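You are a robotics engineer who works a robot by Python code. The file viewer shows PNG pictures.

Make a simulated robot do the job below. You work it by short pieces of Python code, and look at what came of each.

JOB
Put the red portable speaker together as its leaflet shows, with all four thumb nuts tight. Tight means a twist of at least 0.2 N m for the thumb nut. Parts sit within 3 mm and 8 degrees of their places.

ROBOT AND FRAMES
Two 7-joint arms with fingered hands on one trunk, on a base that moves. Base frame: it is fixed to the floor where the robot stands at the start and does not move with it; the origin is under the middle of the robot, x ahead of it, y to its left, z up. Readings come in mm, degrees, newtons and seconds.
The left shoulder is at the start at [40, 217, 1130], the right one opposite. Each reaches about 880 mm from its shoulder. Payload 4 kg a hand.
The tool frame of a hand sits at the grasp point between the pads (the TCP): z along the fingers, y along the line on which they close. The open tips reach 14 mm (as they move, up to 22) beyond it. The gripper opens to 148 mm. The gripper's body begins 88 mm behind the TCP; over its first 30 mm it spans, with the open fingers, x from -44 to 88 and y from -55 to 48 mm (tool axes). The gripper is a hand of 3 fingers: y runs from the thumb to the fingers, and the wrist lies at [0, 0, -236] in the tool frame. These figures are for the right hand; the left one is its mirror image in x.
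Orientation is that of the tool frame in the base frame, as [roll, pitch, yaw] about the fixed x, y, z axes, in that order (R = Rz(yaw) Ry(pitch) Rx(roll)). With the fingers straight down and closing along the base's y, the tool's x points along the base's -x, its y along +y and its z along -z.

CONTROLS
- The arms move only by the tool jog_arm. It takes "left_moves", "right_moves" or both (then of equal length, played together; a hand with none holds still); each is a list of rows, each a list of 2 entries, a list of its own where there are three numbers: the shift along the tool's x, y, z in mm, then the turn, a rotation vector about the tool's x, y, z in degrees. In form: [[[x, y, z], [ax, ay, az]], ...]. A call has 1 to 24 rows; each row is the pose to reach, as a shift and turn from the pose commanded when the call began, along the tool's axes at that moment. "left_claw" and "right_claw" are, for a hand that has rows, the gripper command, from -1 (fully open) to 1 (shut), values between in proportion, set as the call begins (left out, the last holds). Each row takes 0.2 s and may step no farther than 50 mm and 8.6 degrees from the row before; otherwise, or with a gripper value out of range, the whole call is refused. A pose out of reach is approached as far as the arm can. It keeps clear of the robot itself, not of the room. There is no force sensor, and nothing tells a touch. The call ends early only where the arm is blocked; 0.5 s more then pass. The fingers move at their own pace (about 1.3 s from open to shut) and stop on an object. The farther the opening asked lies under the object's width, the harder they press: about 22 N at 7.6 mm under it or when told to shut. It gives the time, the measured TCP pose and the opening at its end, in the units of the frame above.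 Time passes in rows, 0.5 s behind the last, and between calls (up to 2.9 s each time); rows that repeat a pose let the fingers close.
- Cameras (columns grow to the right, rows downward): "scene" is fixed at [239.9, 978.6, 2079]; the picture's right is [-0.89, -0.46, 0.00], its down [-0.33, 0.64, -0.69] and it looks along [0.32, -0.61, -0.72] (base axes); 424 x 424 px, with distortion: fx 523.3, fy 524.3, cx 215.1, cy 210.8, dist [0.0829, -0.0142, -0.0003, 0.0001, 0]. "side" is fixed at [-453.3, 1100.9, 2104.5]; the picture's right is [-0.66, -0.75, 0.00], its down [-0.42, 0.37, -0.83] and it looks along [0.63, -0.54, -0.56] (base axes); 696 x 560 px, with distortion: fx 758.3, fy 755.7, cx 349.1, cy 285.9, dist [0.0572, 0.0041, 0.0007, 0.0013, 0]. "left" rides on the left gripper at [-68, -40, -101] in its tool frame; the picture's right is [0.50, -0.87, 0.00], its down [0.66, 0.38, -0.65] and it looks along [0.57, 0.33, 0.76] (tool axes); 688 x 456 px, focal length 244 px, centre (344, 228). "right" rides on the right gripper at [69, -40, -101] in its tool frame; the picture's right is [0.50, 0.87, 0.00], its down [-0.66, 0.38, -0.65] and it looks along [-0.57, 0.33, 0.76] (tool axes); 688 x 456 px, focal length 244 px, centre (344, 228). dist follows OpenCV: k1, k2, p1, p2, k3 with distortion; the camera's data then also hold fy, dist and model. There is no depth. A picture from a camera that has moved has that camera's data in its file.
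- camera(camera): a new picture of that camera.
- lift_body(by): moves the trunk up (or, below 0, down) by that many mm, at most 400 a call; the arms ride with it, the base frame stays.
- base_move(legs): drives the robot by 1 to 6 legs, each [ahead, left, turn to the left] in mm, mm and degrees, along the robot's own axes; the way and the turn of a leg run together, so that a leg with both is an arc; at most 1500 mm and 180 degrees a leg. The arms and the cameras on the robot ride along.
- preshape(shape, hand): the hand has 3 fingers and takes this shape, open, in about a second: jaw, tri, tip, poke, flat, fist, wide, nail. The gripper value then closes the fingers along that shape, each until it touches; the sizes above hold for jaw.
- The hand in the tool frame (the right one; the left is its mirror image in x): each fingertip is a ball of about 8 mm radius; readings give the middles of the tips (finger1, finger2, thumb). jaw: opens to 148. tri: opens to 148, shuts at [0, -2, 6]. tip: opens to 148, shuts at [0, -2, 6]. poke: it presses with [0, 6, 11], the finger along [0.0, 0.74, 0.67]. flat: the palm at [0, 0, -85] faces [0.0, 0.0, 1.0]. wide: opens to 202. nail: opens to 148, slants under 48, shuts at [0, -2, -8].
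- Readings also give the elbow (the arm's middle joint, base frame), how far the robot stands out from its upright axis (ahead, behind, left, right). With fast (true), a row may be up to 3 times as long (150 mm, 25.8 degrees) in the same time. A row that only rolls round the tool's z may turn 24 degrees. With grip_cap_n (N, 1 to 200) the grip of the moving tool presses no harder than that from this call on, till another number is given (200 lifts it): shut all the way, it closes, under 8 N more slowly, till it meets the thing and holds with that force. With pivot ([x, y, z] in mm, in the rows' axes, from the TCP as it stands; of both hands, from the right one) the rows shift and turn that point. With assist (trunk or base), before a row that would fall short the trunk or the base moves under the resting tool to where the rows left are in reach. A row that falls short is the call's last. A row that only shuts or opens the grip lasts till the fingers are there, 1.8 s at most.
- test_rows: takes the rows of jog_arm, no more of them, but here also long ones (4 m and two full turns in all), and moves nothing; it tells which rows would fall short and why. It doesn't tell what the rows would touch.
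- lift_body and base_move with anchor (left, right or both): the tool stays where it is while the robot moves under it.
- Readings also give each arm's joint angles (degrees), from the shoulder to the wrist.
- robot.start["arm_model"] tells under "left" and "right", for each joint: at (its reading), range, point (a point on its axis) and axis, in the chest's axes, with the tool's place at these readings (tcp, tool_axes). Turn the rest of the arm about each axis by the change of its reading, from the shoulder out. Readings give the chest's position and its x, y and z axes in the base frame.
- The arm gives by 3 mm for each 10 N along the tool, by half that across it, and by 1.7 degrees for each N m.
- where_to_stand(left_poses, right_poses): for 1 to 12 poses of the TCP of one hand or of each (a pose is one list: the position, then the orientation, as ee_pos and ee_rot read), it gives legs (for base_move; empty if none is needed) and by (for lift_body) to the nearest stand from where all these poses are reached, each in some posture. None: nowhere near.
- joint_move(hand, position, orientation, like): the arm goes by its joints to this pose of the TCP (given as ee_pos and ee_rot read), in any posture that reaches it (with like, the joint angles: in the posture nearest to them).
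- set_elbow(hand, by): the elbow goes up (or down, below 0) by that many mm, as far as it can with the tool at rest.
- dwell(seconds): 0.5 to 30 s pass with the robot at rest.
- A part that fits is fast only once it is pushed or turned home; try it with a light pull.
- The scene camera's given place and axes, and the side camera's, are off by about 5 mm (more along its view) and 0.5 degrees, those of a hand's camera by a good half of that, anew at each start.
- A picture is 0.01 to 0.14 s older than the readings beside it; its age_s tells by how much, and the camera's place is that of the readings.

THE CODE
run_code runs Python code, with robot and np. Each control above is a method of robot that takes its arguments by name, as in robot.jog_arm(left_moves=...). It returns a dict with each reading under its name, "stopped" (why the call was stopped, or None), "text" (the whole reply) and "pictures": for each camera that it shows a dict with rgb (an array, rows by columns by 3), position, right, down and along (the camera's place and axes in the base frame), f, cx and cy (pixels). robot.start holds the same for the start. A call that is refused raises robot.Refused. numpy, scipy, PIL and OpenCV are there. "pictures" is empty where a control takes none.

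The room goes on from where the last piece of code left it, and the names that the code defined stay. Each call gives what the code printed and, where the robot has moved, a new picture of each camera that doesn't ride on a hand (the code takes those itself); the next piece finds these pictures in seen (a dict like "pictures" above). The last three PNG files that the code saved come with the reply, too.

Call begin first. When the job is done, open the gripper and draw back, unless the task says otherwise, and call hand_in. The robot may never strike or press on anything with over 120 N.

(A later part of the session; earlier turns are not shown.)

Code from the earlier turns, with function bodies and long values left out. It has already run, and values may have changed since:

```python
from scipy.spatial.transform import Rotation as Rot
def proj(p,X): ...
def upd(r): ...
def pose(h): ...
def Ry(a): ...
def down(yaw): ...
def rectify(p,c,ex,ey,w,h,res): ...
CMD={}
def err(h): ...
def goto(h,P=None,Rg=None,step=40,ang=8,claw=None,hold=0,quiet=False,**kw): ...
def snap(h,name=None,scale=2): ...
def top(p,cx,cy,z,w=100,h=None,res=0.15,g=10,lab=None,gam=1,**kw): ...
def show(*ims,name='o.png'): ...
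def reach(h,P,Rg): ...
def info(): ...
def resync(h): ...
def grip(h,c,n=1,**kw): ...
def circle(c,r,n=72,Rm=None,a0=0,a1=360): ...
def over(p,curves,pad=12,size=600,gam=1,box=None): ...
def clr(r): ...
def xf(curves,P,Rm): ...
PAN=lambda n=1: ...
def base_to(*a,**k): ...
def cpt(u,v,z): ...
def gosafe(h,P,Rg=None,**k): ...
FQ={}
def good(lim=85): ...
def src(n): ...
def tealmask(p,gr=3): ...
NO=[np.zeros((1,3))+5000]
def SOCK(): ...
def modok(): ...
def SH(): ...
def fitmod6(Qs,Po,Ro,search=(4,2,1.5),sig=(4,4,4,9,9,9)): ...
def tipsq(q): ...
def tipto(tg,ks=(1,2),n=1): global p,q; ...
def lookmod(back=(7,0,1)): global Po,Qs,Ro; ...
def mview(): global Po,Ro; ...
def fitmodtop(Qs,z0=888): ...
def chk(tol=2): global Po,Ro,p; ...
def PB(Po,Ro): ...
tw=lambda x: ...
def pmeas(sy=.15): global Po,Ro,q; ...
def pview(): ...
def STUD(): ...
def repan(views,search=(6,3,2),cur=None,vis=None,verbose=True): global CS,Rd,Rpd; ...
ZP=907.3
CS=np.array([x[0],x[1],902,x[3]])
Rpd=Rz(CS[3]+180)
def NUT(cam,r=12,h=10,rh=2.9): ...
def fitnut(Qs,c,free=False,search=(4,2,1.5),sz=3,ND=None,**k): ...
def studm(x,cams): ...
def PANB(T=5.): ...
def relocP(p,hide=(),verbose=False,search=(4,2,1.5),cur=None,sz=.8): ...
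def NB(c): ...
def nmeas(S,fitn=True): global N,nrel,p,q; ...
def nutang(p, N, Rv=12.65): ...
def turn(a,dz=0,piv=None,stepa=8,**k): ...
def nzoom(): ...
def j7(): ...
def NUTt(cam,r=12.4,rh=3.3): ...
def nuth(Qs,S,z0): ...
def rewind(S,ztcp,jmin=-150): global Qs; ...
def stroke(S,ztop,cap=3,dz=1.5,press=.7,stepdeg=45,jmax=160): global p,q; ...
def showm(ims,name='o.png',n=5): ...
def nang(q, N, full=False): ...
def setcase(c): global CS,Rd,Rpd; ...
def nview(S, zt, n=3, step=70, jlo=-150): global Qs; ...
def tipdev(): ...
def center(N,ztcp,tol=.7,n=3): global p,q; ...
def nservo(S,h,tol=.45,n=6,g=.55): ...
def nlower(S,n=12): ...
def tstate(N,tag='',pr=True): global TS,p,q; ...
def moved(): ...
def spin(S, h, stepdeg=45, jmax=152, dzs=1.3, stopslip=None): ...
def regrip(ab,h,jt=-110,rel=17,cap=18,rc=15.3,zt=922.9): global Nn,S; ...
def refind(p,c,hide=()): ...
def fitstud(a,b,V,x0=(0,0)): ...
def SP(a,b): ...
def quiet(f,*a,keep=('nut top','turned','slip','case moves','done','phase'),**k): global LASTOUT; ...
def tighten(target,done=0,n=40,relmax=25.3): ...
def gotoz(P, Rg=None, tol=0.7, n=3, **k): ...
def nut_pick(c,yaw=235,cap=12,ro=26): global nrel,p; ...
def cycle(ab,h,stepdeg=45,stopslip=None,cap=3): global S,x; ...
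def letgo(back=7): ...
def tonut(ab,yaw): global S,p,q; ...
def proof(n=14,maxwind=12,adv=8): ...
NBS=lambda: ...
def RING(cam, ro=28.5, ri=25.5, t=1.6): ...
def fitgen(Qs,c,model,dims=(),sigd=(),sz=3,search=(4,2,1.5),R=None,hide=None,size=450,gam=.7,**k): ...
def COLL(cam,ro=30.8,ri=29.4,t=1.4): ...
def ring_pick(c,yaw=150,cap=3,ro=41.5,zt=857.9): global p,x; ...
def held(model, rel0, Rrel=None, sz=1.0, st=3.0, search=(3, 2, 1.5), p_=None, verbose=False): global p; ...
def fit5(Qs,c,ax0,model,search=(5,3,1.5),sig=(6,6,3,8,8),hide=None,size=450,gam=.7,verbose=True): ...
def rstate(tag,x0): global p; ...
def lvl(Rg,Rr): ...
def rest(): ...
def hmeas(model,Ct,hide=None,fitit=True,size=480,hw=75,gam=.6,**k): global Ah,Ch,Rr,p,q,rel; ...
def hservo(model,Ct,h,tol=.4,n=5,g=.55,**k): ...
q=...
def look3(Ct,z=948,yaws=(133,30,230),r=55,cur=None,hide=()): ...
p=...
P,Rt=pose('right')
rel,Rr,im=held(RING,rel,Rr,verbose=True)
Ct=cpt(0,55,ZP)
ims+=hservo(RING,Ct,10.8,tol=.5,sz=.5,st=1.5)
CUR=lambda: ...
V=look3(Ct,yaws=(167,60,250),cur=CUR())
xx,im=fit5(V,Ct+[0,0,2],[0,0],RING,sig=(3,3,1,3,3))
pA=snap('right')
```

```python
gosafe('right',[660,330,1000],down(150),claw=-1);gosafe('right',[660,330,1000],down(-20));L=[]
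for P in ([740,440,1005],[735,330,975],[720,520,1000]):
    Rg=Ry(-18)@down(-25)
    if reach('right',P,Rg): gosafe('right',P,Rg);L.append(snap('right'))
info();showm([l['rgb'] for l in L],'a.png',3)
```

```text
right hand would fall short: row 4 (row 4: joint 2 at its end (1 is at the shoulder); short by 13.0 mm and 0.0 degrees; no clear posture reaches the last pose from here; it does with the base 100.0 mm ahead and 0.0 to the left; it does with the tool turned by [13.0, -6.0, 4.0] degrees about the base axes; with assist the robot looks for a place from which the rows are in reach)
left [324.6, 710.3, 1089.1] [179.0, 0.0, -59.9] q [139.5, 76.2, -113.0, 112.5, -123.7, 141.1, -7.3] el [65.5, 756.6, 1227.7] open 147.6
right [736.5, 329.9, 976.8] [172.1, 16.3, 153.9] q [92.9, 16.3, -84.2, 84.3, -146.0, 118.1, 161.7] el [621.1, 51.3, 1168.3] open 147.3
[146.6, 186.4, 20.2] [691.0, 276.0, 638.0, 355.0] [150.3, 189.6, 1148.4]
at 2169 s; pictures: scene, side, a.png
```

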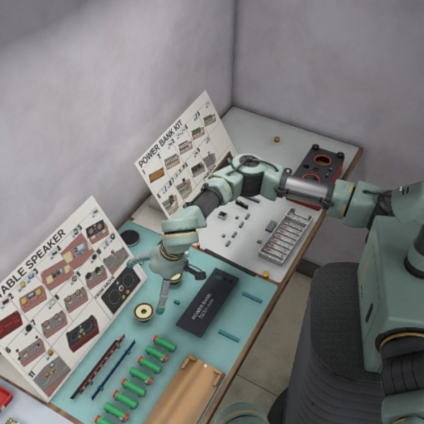

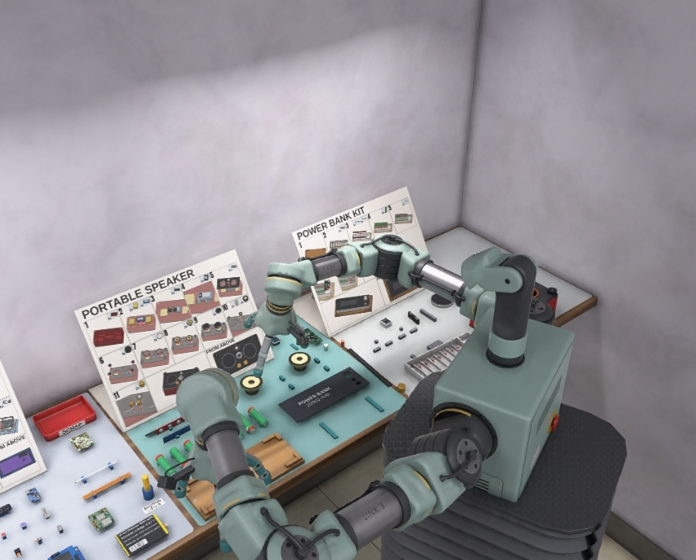

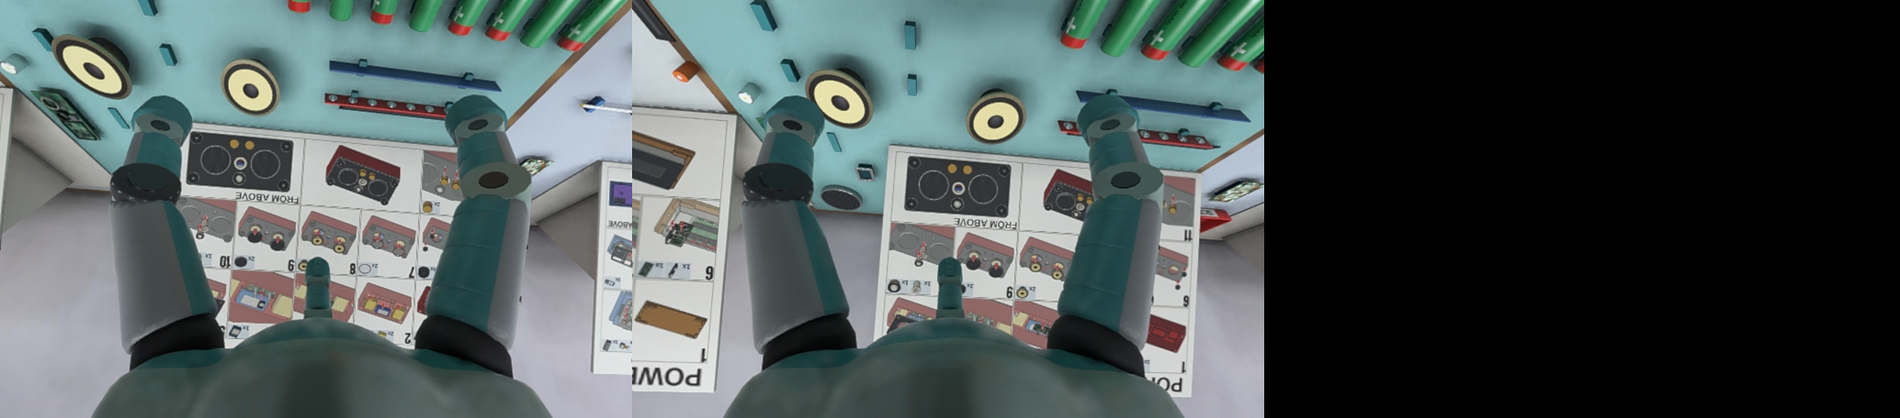

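```python
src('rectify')
def leaf(p,y,s,w,h,res=.25):
    up=np.array([np.sin(np.radians(27)),0,np.cos(np.radians(27))]);return rectify(p,np.array([826,y,842])+s*up,[0,-1,0],list(-up),w,h,res)
show(leaf(L[0],460,95,440,200,.23),name='a.png');show(leaf(L[1],370,95,260,200,.16),name='b.png')
def pics(o,d=0):
    if isinstance(o,dict) and 'rgb' in o and 'position' in o: return [o]
    if d<2 and isinstance(o,(list,tuple)): return sum([pics(i,d+1) for i in o[:50]],[])
    if d<2 and isinstance(o,dict): return sum([pics(i,d+1) for i in list(o.values())[:50]],[])
    return []
for k,v in list(globals().items()):
    for i,pp in enumerate(pics(v)):
        ps=np.array(pp['position'])
        if ps[0]>660 and ps[1]>240 and ps[2]<1300: print(k,i,ps.round(0),np.round(pp['along'],2))
```

```text
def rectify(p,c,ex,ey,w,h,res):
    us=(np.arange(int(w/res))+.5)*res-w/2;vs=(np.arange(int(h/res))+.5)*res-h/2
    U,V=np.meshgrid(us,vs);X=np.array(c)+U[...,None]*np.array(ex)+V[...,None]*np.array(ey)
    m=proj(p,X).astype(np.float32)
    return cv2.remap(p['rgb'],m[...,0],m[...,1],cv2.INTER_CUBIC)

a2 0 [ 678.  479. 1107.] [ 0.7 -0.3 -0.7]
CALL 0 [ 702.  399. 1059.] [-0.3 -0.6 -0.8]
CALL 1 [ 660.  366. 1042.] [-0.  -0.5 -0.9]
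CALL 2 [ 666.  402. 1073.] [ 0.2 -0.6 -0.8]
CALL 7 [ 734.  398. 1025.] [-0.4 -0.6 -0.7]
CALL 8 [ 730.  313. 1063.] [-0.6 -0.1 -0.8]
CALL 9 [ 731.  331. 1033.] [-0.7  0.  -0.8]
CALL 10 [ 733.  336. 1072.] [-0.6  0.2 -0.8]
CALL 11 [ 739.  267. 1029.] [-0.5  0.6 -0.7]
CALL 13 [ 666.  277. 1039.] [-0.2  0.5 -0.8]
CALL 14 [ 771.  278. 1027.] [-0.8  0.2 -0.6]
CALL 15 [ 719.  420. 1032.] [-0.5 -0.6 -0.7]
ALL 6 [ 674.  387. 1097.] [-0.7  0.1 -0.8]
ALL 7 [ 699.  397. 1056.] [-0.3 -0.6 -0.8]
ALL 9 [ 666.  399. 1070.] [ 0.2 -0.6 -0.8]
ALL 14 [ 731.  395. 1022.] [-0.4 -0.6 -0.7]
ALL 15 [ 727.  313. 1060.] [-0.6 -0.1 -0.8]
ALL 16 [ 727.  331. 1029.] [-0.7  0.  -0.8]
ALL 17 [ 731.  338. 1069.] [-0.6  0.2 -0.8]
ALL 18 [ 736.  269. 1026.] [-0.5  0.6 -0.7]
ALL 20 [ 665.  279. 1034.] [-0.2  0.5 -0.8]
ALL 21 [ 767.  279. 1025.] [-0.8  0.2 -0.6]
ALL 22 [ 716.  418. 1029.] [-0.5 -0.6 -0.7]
at 2169 s; pictures: a.png, b.png
```

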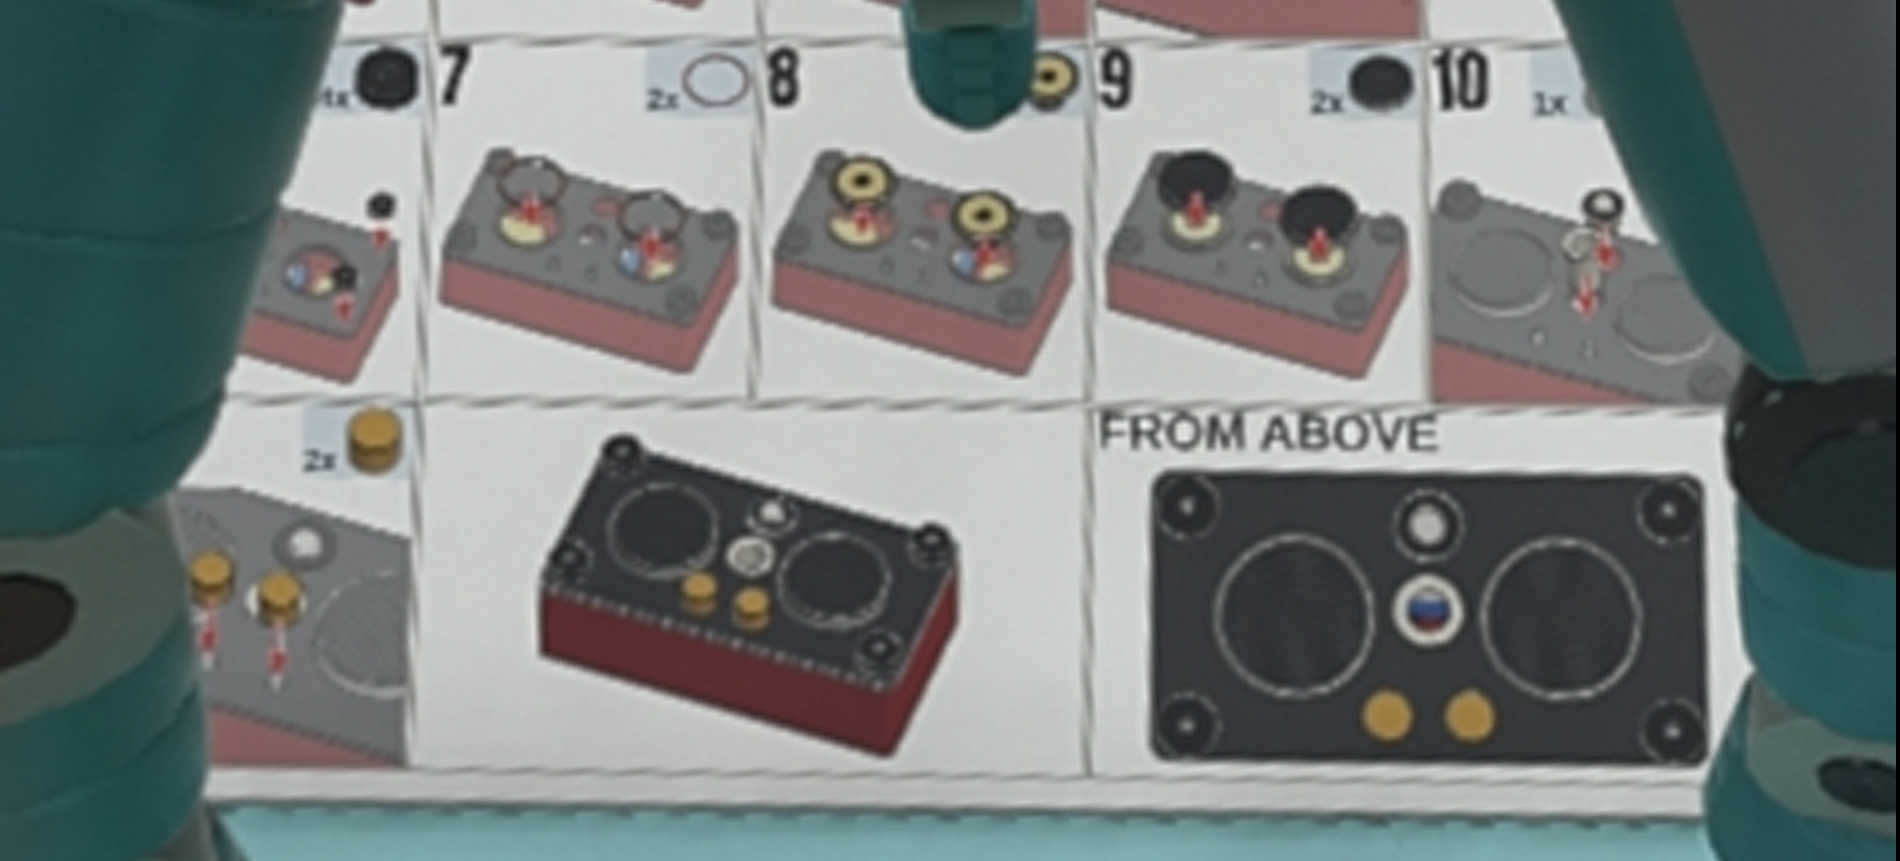

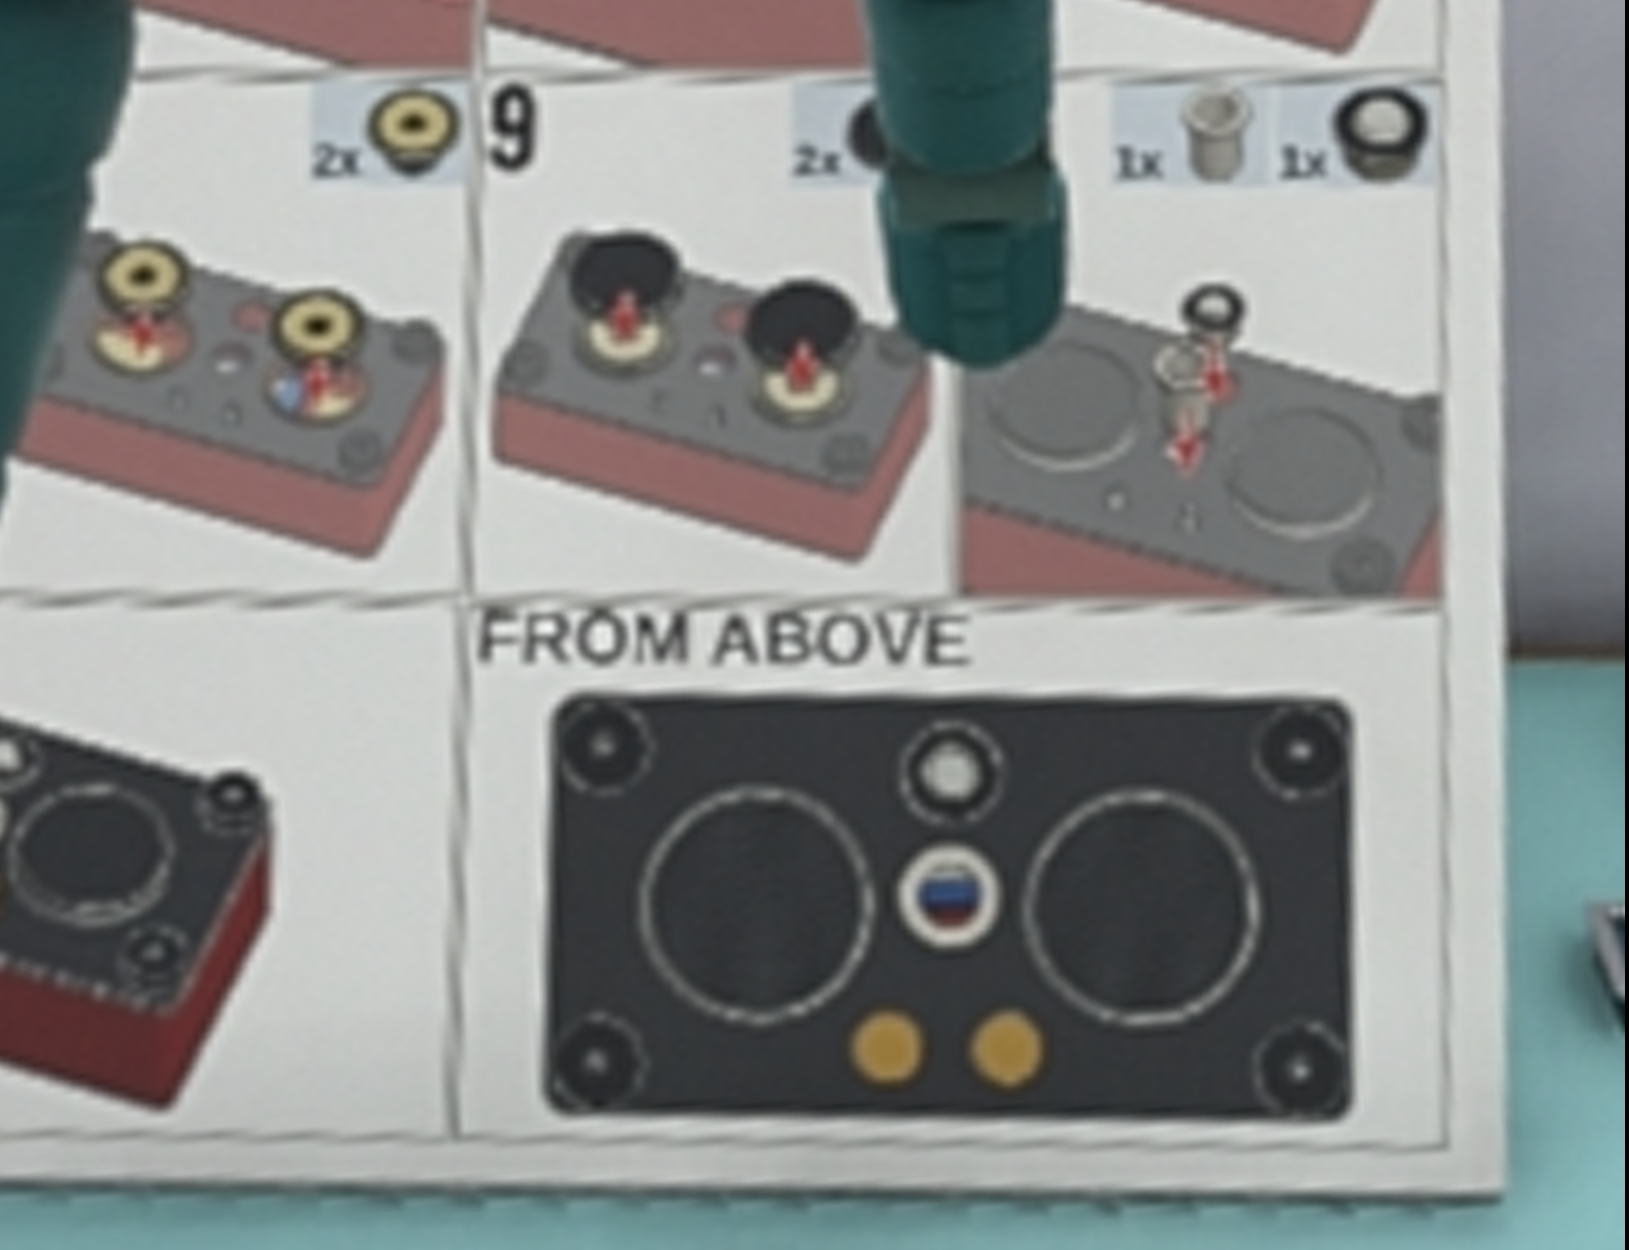

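```python
gosafe('right',[720,260,975],down(-10),claw=clr(65));VD=[]
for P,yw in [([755,228,925],-10),([700,228,915],-10),([755,228,925],90),([755,228,925],200),([755,228,925],280)]:
    gosafe('right',P,down(yw));v=snap('right');tealmask(v);VD.append(v)
c=np.array([762,227,865.])
showm([over(v,NO,box=(*proj(v,c),55),size=600,gam=.6) for v in VD+[L[0]]],'a.png',3)
```

```text
at 2182 s; pictures: scene, side, a.png
```

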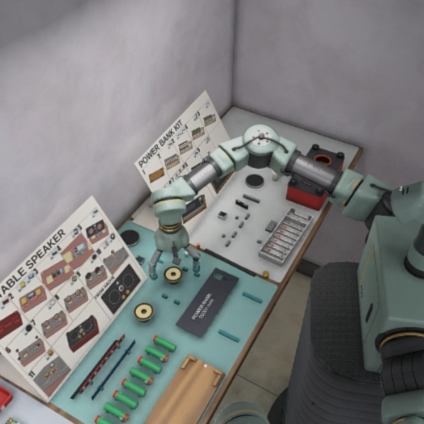

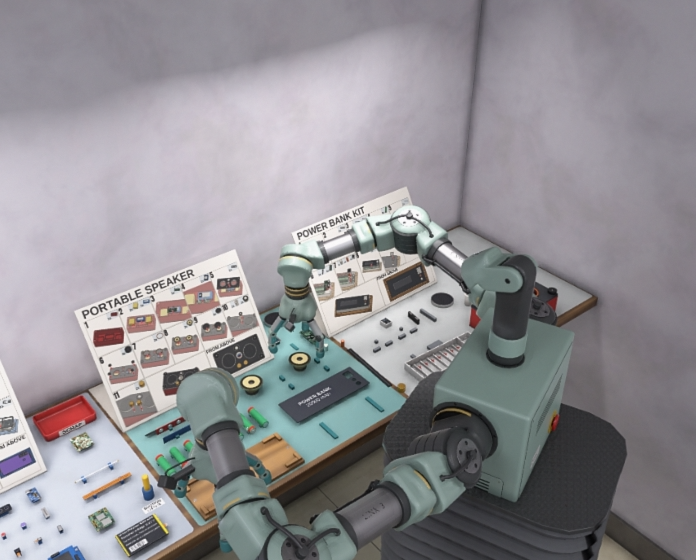

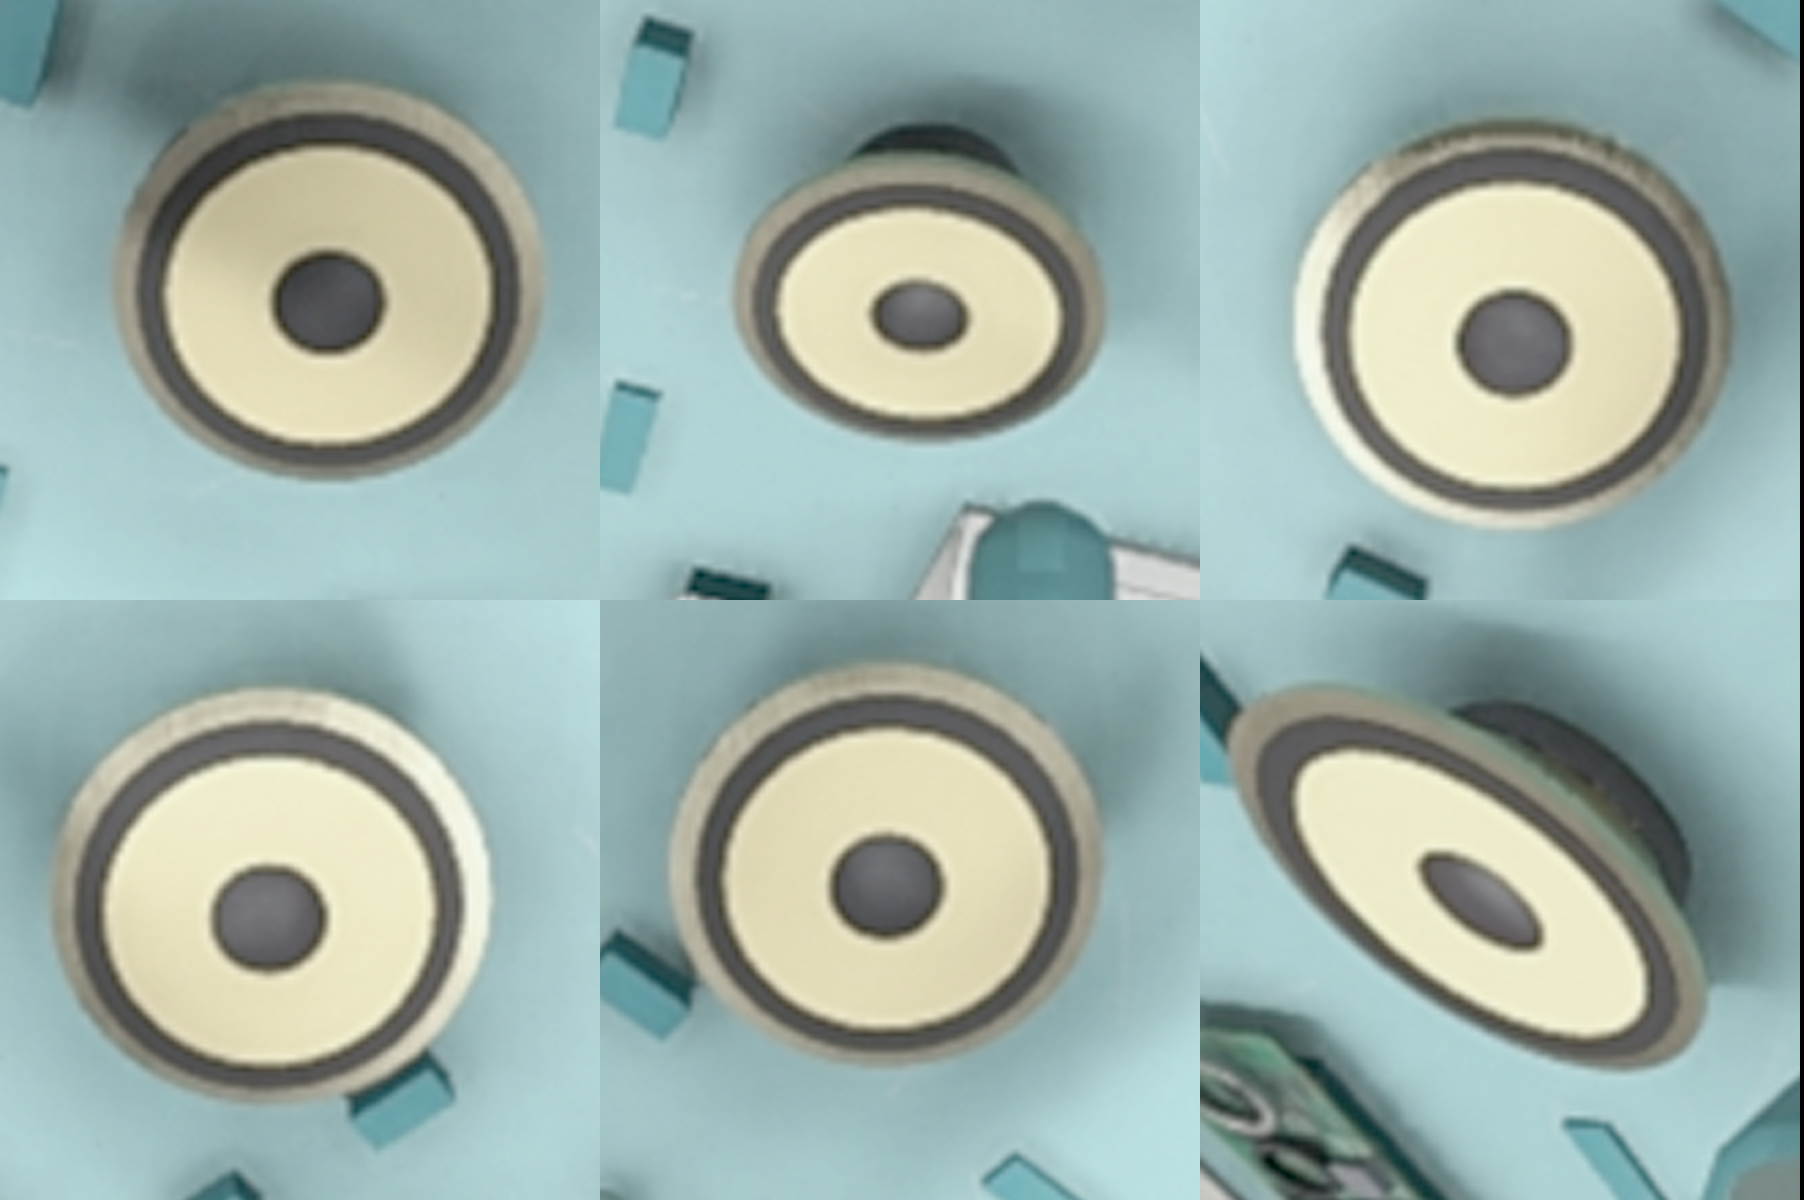

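```python
def DRV(cam,r1=21.5,r2=25,z2=0,ro=28.5,zf=-1,t=2.5,rc=7.4,zc=0):
    a=np.degrees(np.arctan2(cam[1],cam[0]))
    return [circle([0,0,0],r1,40),circle([0,0,z2],r2,40),circle([0,0,zf],ro,24,a0=a+95,a1=a+265),circle([0,0,zf-t],ro,20,a0=a-60,a1=a+60),circle([0,0,zc],rc,16)]
x,ims=fitgen(VD,[762,226,868],lambda cm,r1=21.5:[circle([0,0,0],r1,40)],(21.5,),(2,),sz=6,search=(8,4,2))
x,ims=fitgen(VD,x[:3],DRV,(x[3],25,0,28.5,-1,2.5,7.4,0),(1,1,2,1,2,2,1,3),search=(3,2,1.5),size=380,gam=.6);show(*ims,name='a.png');DX=x
v=VD[1];c=x[:3]
cur=[circle(c*[1,1,0]+[0,0,841.5],r,40) for r in(15,18,21)]
show(over(v,cur,box=(*proj(v,c-[0,0,10]),40),size=800,gam=.45),over(L[0],cur,box=(*proj(L[0],c-[0,0,10]),55),size=800,gam=.45),name='b.png')
```

```text
fit [758.57, 229.51, 871.3, 21.23] n [40, 40, 40, 40, 40] med 0.27 in 88%
fit [758.54, 229.51, 871.29, 21.24, 25.41, -0.21, 28.59, -0.46, 1.56, 7.78, -0.77] n [106, 95, 97, 102, 99] med 0.27 in 91%
at 2182 s; pictures: a.png, b.png
```

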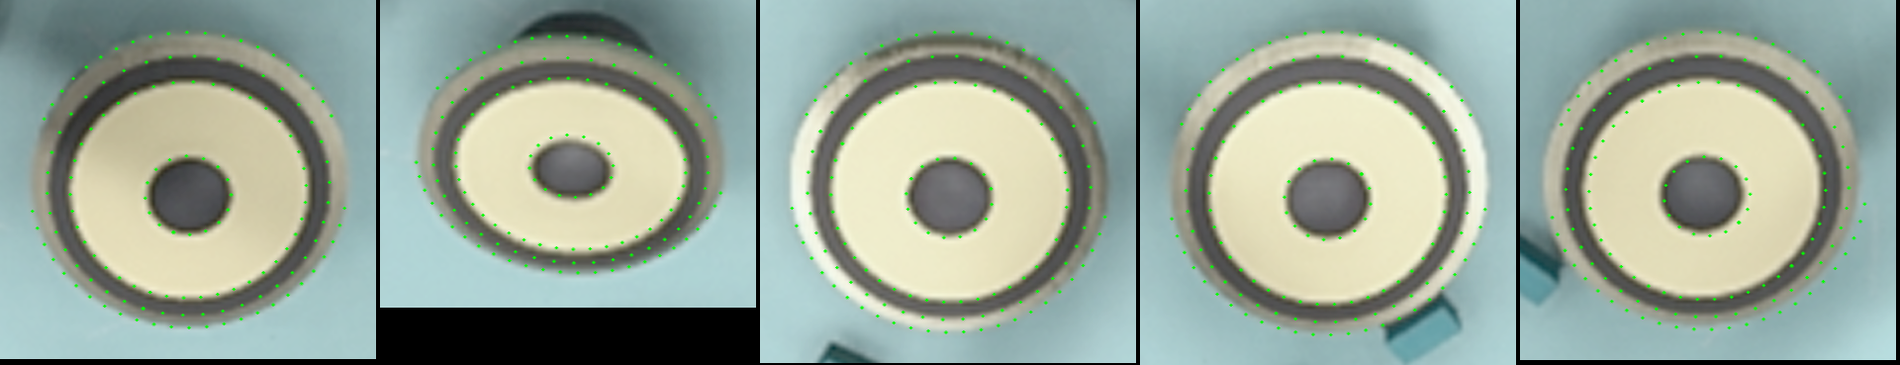

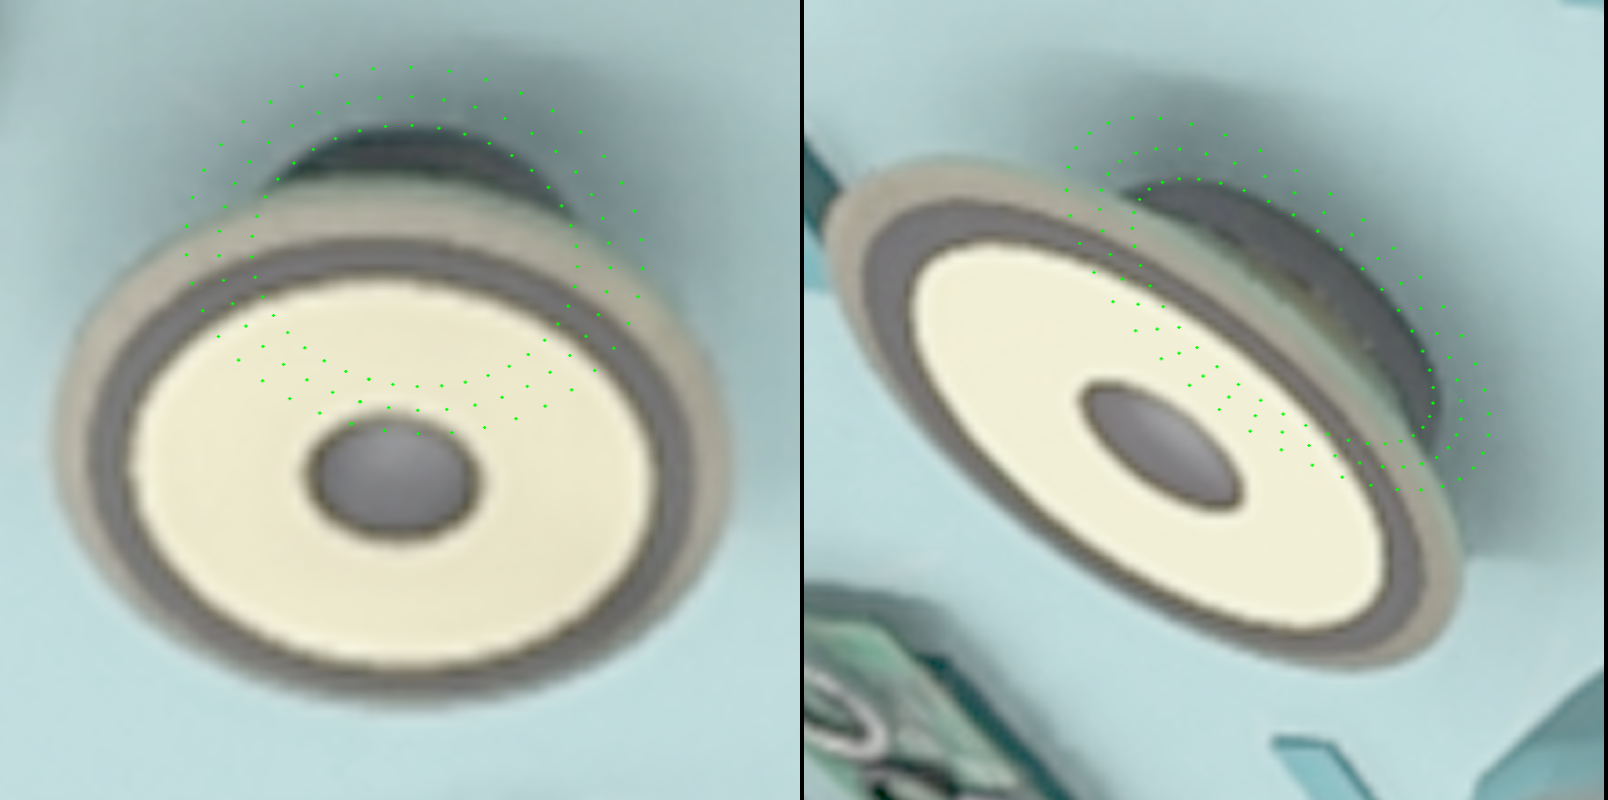

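```python
DV=lambda cam:DRV(cam,21.25,25.4,-.2,28.55,-.45,1.8,7.75,-.75)
def dpick(c,yaw=150,cap=8):
    global p,x,rel,Rr
    gosafe('right',[c[0],c[1],905],down(yaw),claw=clr(45));grip('right',clr(45),2,grip_cap_n=cap)
    p=snap('right');tealmask(p);x,ims=fitgen([p],[c[0],c[1],871.2],DV,sz=.3,search=(6,3,2));good(85)
    gotoz([x[0],x[1],886],step=8);print(gotoz([x[0],x[1],874.3],step=4,tol=.6))
    for k in range(3):
        p=snap('right');tealmask(p);x,ims=fitgen([p],x,DV,sz=.5,search=(3,2),verbose=False);d=x[:3]-p['T'][0];print('drv-tcp',d,FQ['in'],err('right')[0])
        d=d+[0,0,3.1]
        if np.abs(d).max()<.7 or k==2: break
        goto('right',CMD['right'][0]+d*.6,quiet=True)
    grip('right',clr(31.5),5,grip_cap_n=cap);print(tipdev(),err('right')[0])
    goto('right',CMD['right'][0]+[0,0,5],step=2.5);rel,Rr,im=held(DV,np.array([0,0,3.1]),verbose=True)
    upd(robot.dwell(seconds=2));rel,Rr,im2=held(DV,rel,Rr,verbose=True);return [im,im2]
ims=dpick([758.5,229.5]);show(*ims,name='a.png')
```

```text
fit [758.48, 228.73, 871.23] n [99] med 0.11 in 100%
[ 0.   0.6 -0.4]
drv-tcp [ 1.  -0.5 -3. ] 98.0 [ 1.1  1.  -0.8]
drv-tcp [ 0.3  0.5 -3.6] 95.0 [ 0.7  0.5 -0.6]
(array([ 1. , -0.7, -0.1]), array([34.2, 33.2, 33.9]), array([5.6, 5.1, 5.6])) [ 0.8  0.4 -0.9]
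rel [0.25, 0.04, 3.6] tilt(world x,y) [ 0.7 -0.1] [102] med 0.19 in 99% [34.2 33.2 33.9]
rel [0.25, 0.08, 3.72] tilt(world x,y) [ 0.8 -0.1] [99] med 0.19 in 100% [34.2 33.2 33.9]
at 2194 s; pictures: scene, side, a.png
```

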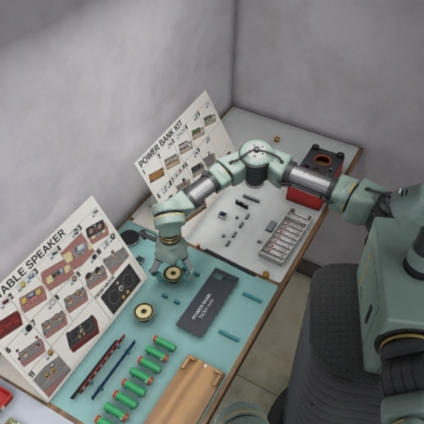

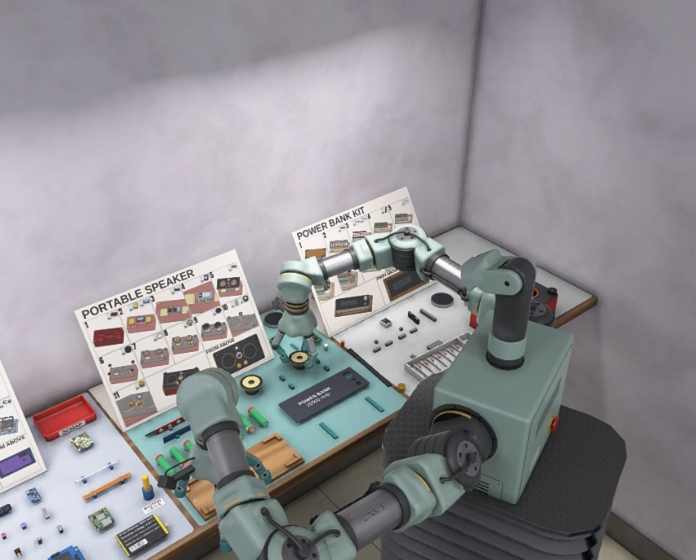

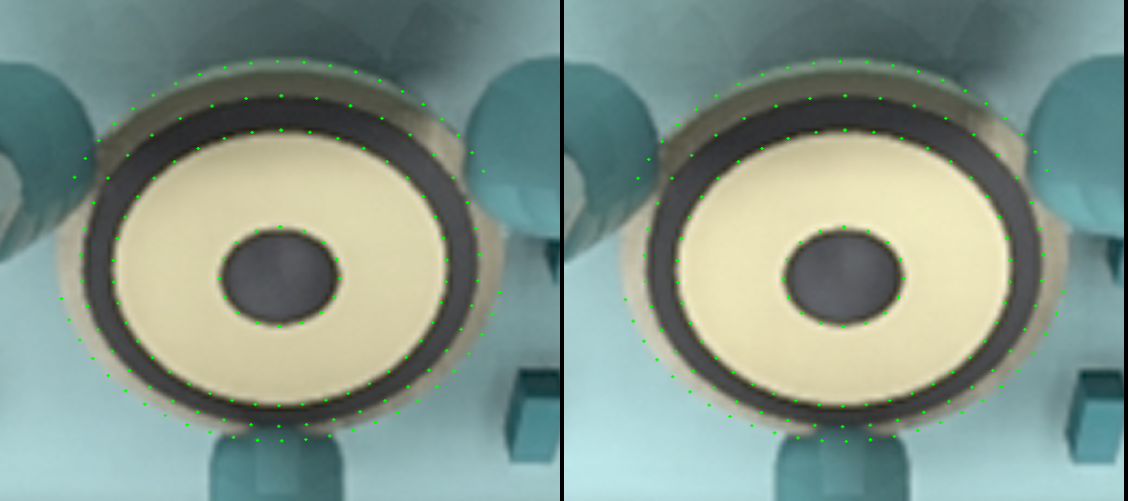

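```python
goto('right',CMD['right'][0]+[0,0,-5],step=2.5);grip('right',clr(45),3,grip_cap_n=5)
def dgrip(c,cap=5,dz=1.1):
    global p,x,rel,Rr
    x=np.array([c[0],c[1],871.2])
    for k in range(4):
        p=snap('right');tealmask(p);x,ims=fitgen([p],x,DV,sz=.5,search=(3,2),verbose=False);d=x[:3]-p['T'][0];print('drv-tcp',d,FQ['in'],err('right')[0]);good(85)
        d=d+[0,0,dz]
        if np.abs(d).max()<.7 or k==3: break
        goto('right',CMD['right'][0]+d*.65,quiet=True)
    grip('right',clr(31.5),5,grip_cap_n=cap);print(tipdev(),err('right')[0])
    goto('right',CMD['right'][0]+[0,0,5],step=2.5);rel,Rr,im=held(DV,np.array([0,0,dz]),verbose=True)
    upd(robot.dwell(seconds=3));rel,Rr,im2=held(DV,rel,Rr,verbose=True);return [im,im2]
ims=dgrip([758.5,229]);show(*ims,name='a.png')
```

```text
drv-tcp [ 0.3 -0.  -3.6] 94.0 [0.3 0.1 0.4]
drv-tcp [-0.   0.2 -2.4] 99.0 [ 0.8 -0.2  0.2]
drv-tcp [ 0.6 -0.2 -2.2] 95.0 [1.2 0.4 2.3]
drv-tcp [ 0.4 -0.1 -0.9] 96.0 [1.1 0.2 0.9]
(array([0.5, 0.1, 0. ]), array([34.5, 34.4, 33.7]), array([5.2, 5.8, 7.4])) [1.1 0.4 0.5]
rel [0.27, 0.13, 0.72] tilt(world x,y) [-0.2 -0.6] [99] med 0.17 in 100% [34.5 32.9 33.7]
rel [0.32, 0.09, 0.64] tilt(world x,y) [-0.3 -0.6] [98] med 0.18 in 100% [34.5 32.9 33.7]
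at 2203 s; pictures: scene, side, a.png
```

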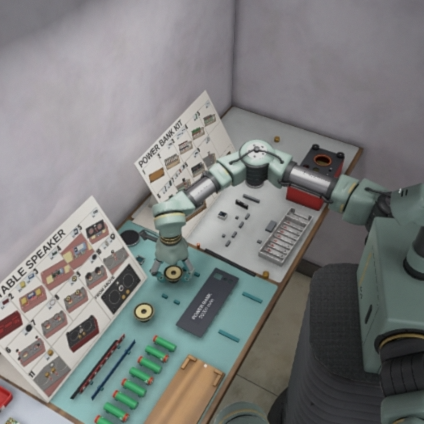

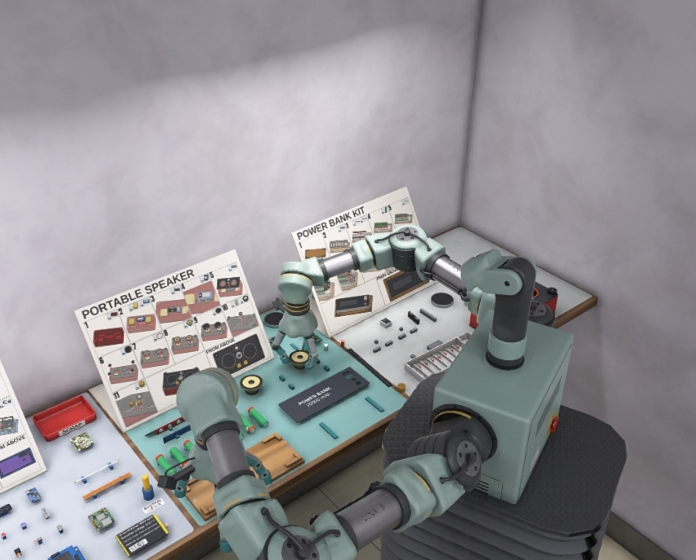

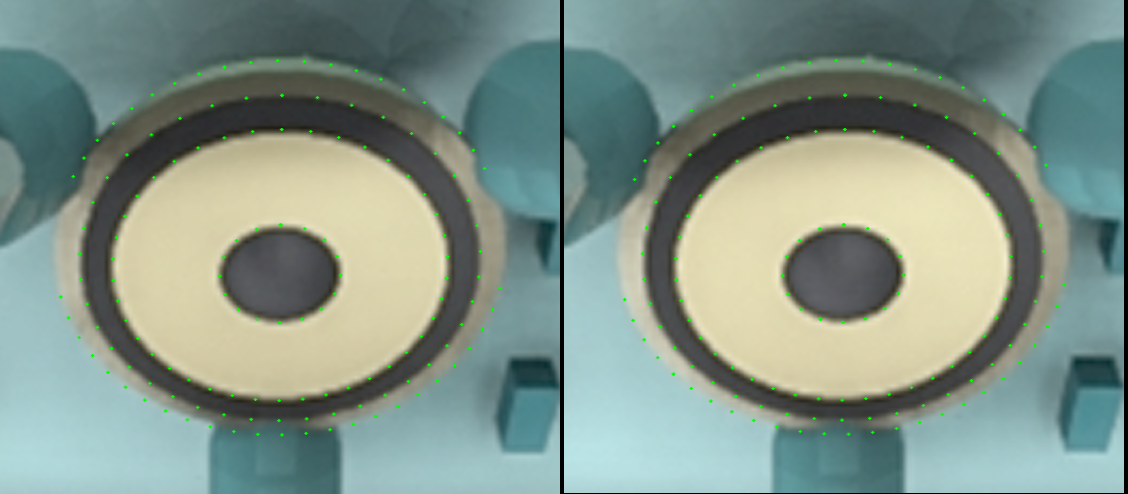

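```python
def carry(pts,model,step=16):
    global rel,Rr
    for P,yw in pts:
        gosafe('right',P,down(yw),step=step,ang=4);rel,Rr,im=held(model,rel,Rr,verbose=True,sz=.5,st=1.5);good(85)
    return im
im=carry([([735,205,915],150),([660,-110,930],140),([620,-200,966],133),(cpt(0,-55,966),133)],DV);info()
DB=lambda c:[(c,np.eye(3),[-27,-27,-4],[27,27,1])]
P,Rt=p['T'];q=relocP(p,NBS()+DB(P),search=(8,4,1.5),cur=CUR());print(q['case'],FQ['txt']);show(im,over(q,xf(CUR(),[CS[0],CS[1],ZP],Rpd),box=(344,170,260,170),size=1200,gam=.6),name='a.png')
```

```text
rel [0.29, 0.05, 0.59] tilt(world x,y) [-1.2 -0.8] [110] med 0.21 in 100% [34.5 32.9 33.7]
rel [-0.02, 0.53, 0.55] tilt(world x,y) [-1.3 -0.7] [38] med 0.40 in 74% [31.4 31.2 30.7]
Traceback (most recent call last):
  File "code302", line 6, in <module>
    im=carry([([735,205,915],150),([660,-110,930],140),([620,-200,966],133),(cpt(0,-55,966),133)],DV);info()
  File "code302", line 4, in carry
    gosafe('right',P,down(yw),step=step,ang=4);rel,Rr,im=held(model,rel,Rr,verbose=True,sz=.5,st=1.5);good(85)
                                                                                                      ~~~~^^^^
  File "code98", line 11, in good
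    if FQ['in']<lim: raise RuntimeError('poor fit '+FQ['txt'])
                     ^^^^^^^^^^^^^^^^^^^^^^^^^^^^^^^^^^^^^^^^^
RuntimeError: poor fit fit [660.45, -110.58, 929.22, -0.16, -0.2] n [38] med 0.40 in 74%
at 2213 s; pictures: scene, side
```

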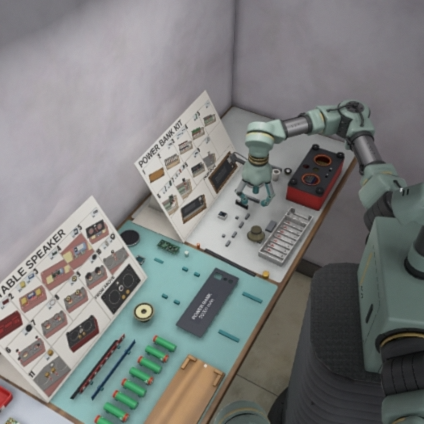

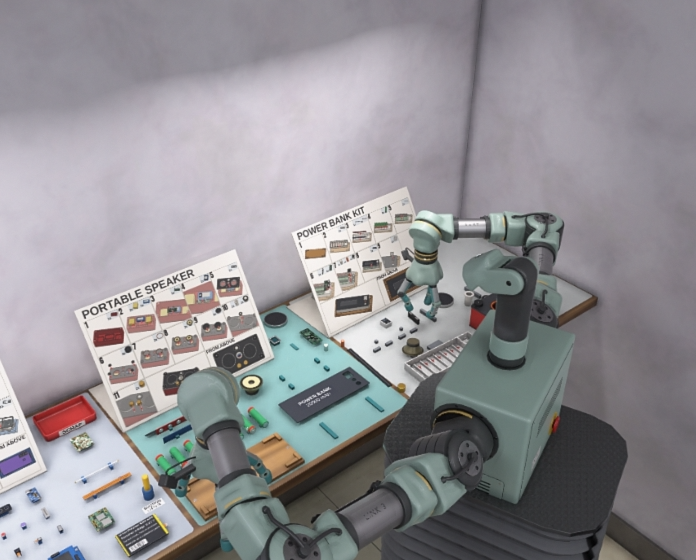

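```python
gosafe('right',[640,-40,975],down(150),claw=clr(70));pA=snap('right');gosafe('right',[620,-20,960],down(250));pB=snap('right')
show(top(pA,650,-30,845,300,240,res=.3,g=20,gam=.7),top(pB,650,-30,845,300,240,res=.33,g=20,gam=.7),name='a.png');show(pA['rgb'],pB['rgb'],name='b.png');info()
```

```text
left [324.8, 709.4, 1088.6] [179.0, 0.1, -59.9] q [139.5, 76.0, -113.1, 112.1, -123.7, 141.1, -7.5] el [65.4, 757.4, 1226.7] open 147.6
right [620.2, -19.4, 959.4] [-179.9, 0.1, 70.3] q [119.4, 71.1, -115.3, 124.6, -114.3, 105.5, -122.0] el [499.5, -270.2, 1207.3] open 123.1
[146.6, 186.4, 20.2] [455.0, 276.0, 635.0, 626.0] [151.0, 188.2, 1146.0]
at 2218 s; pictures: scene, side, a.png, b.png
```

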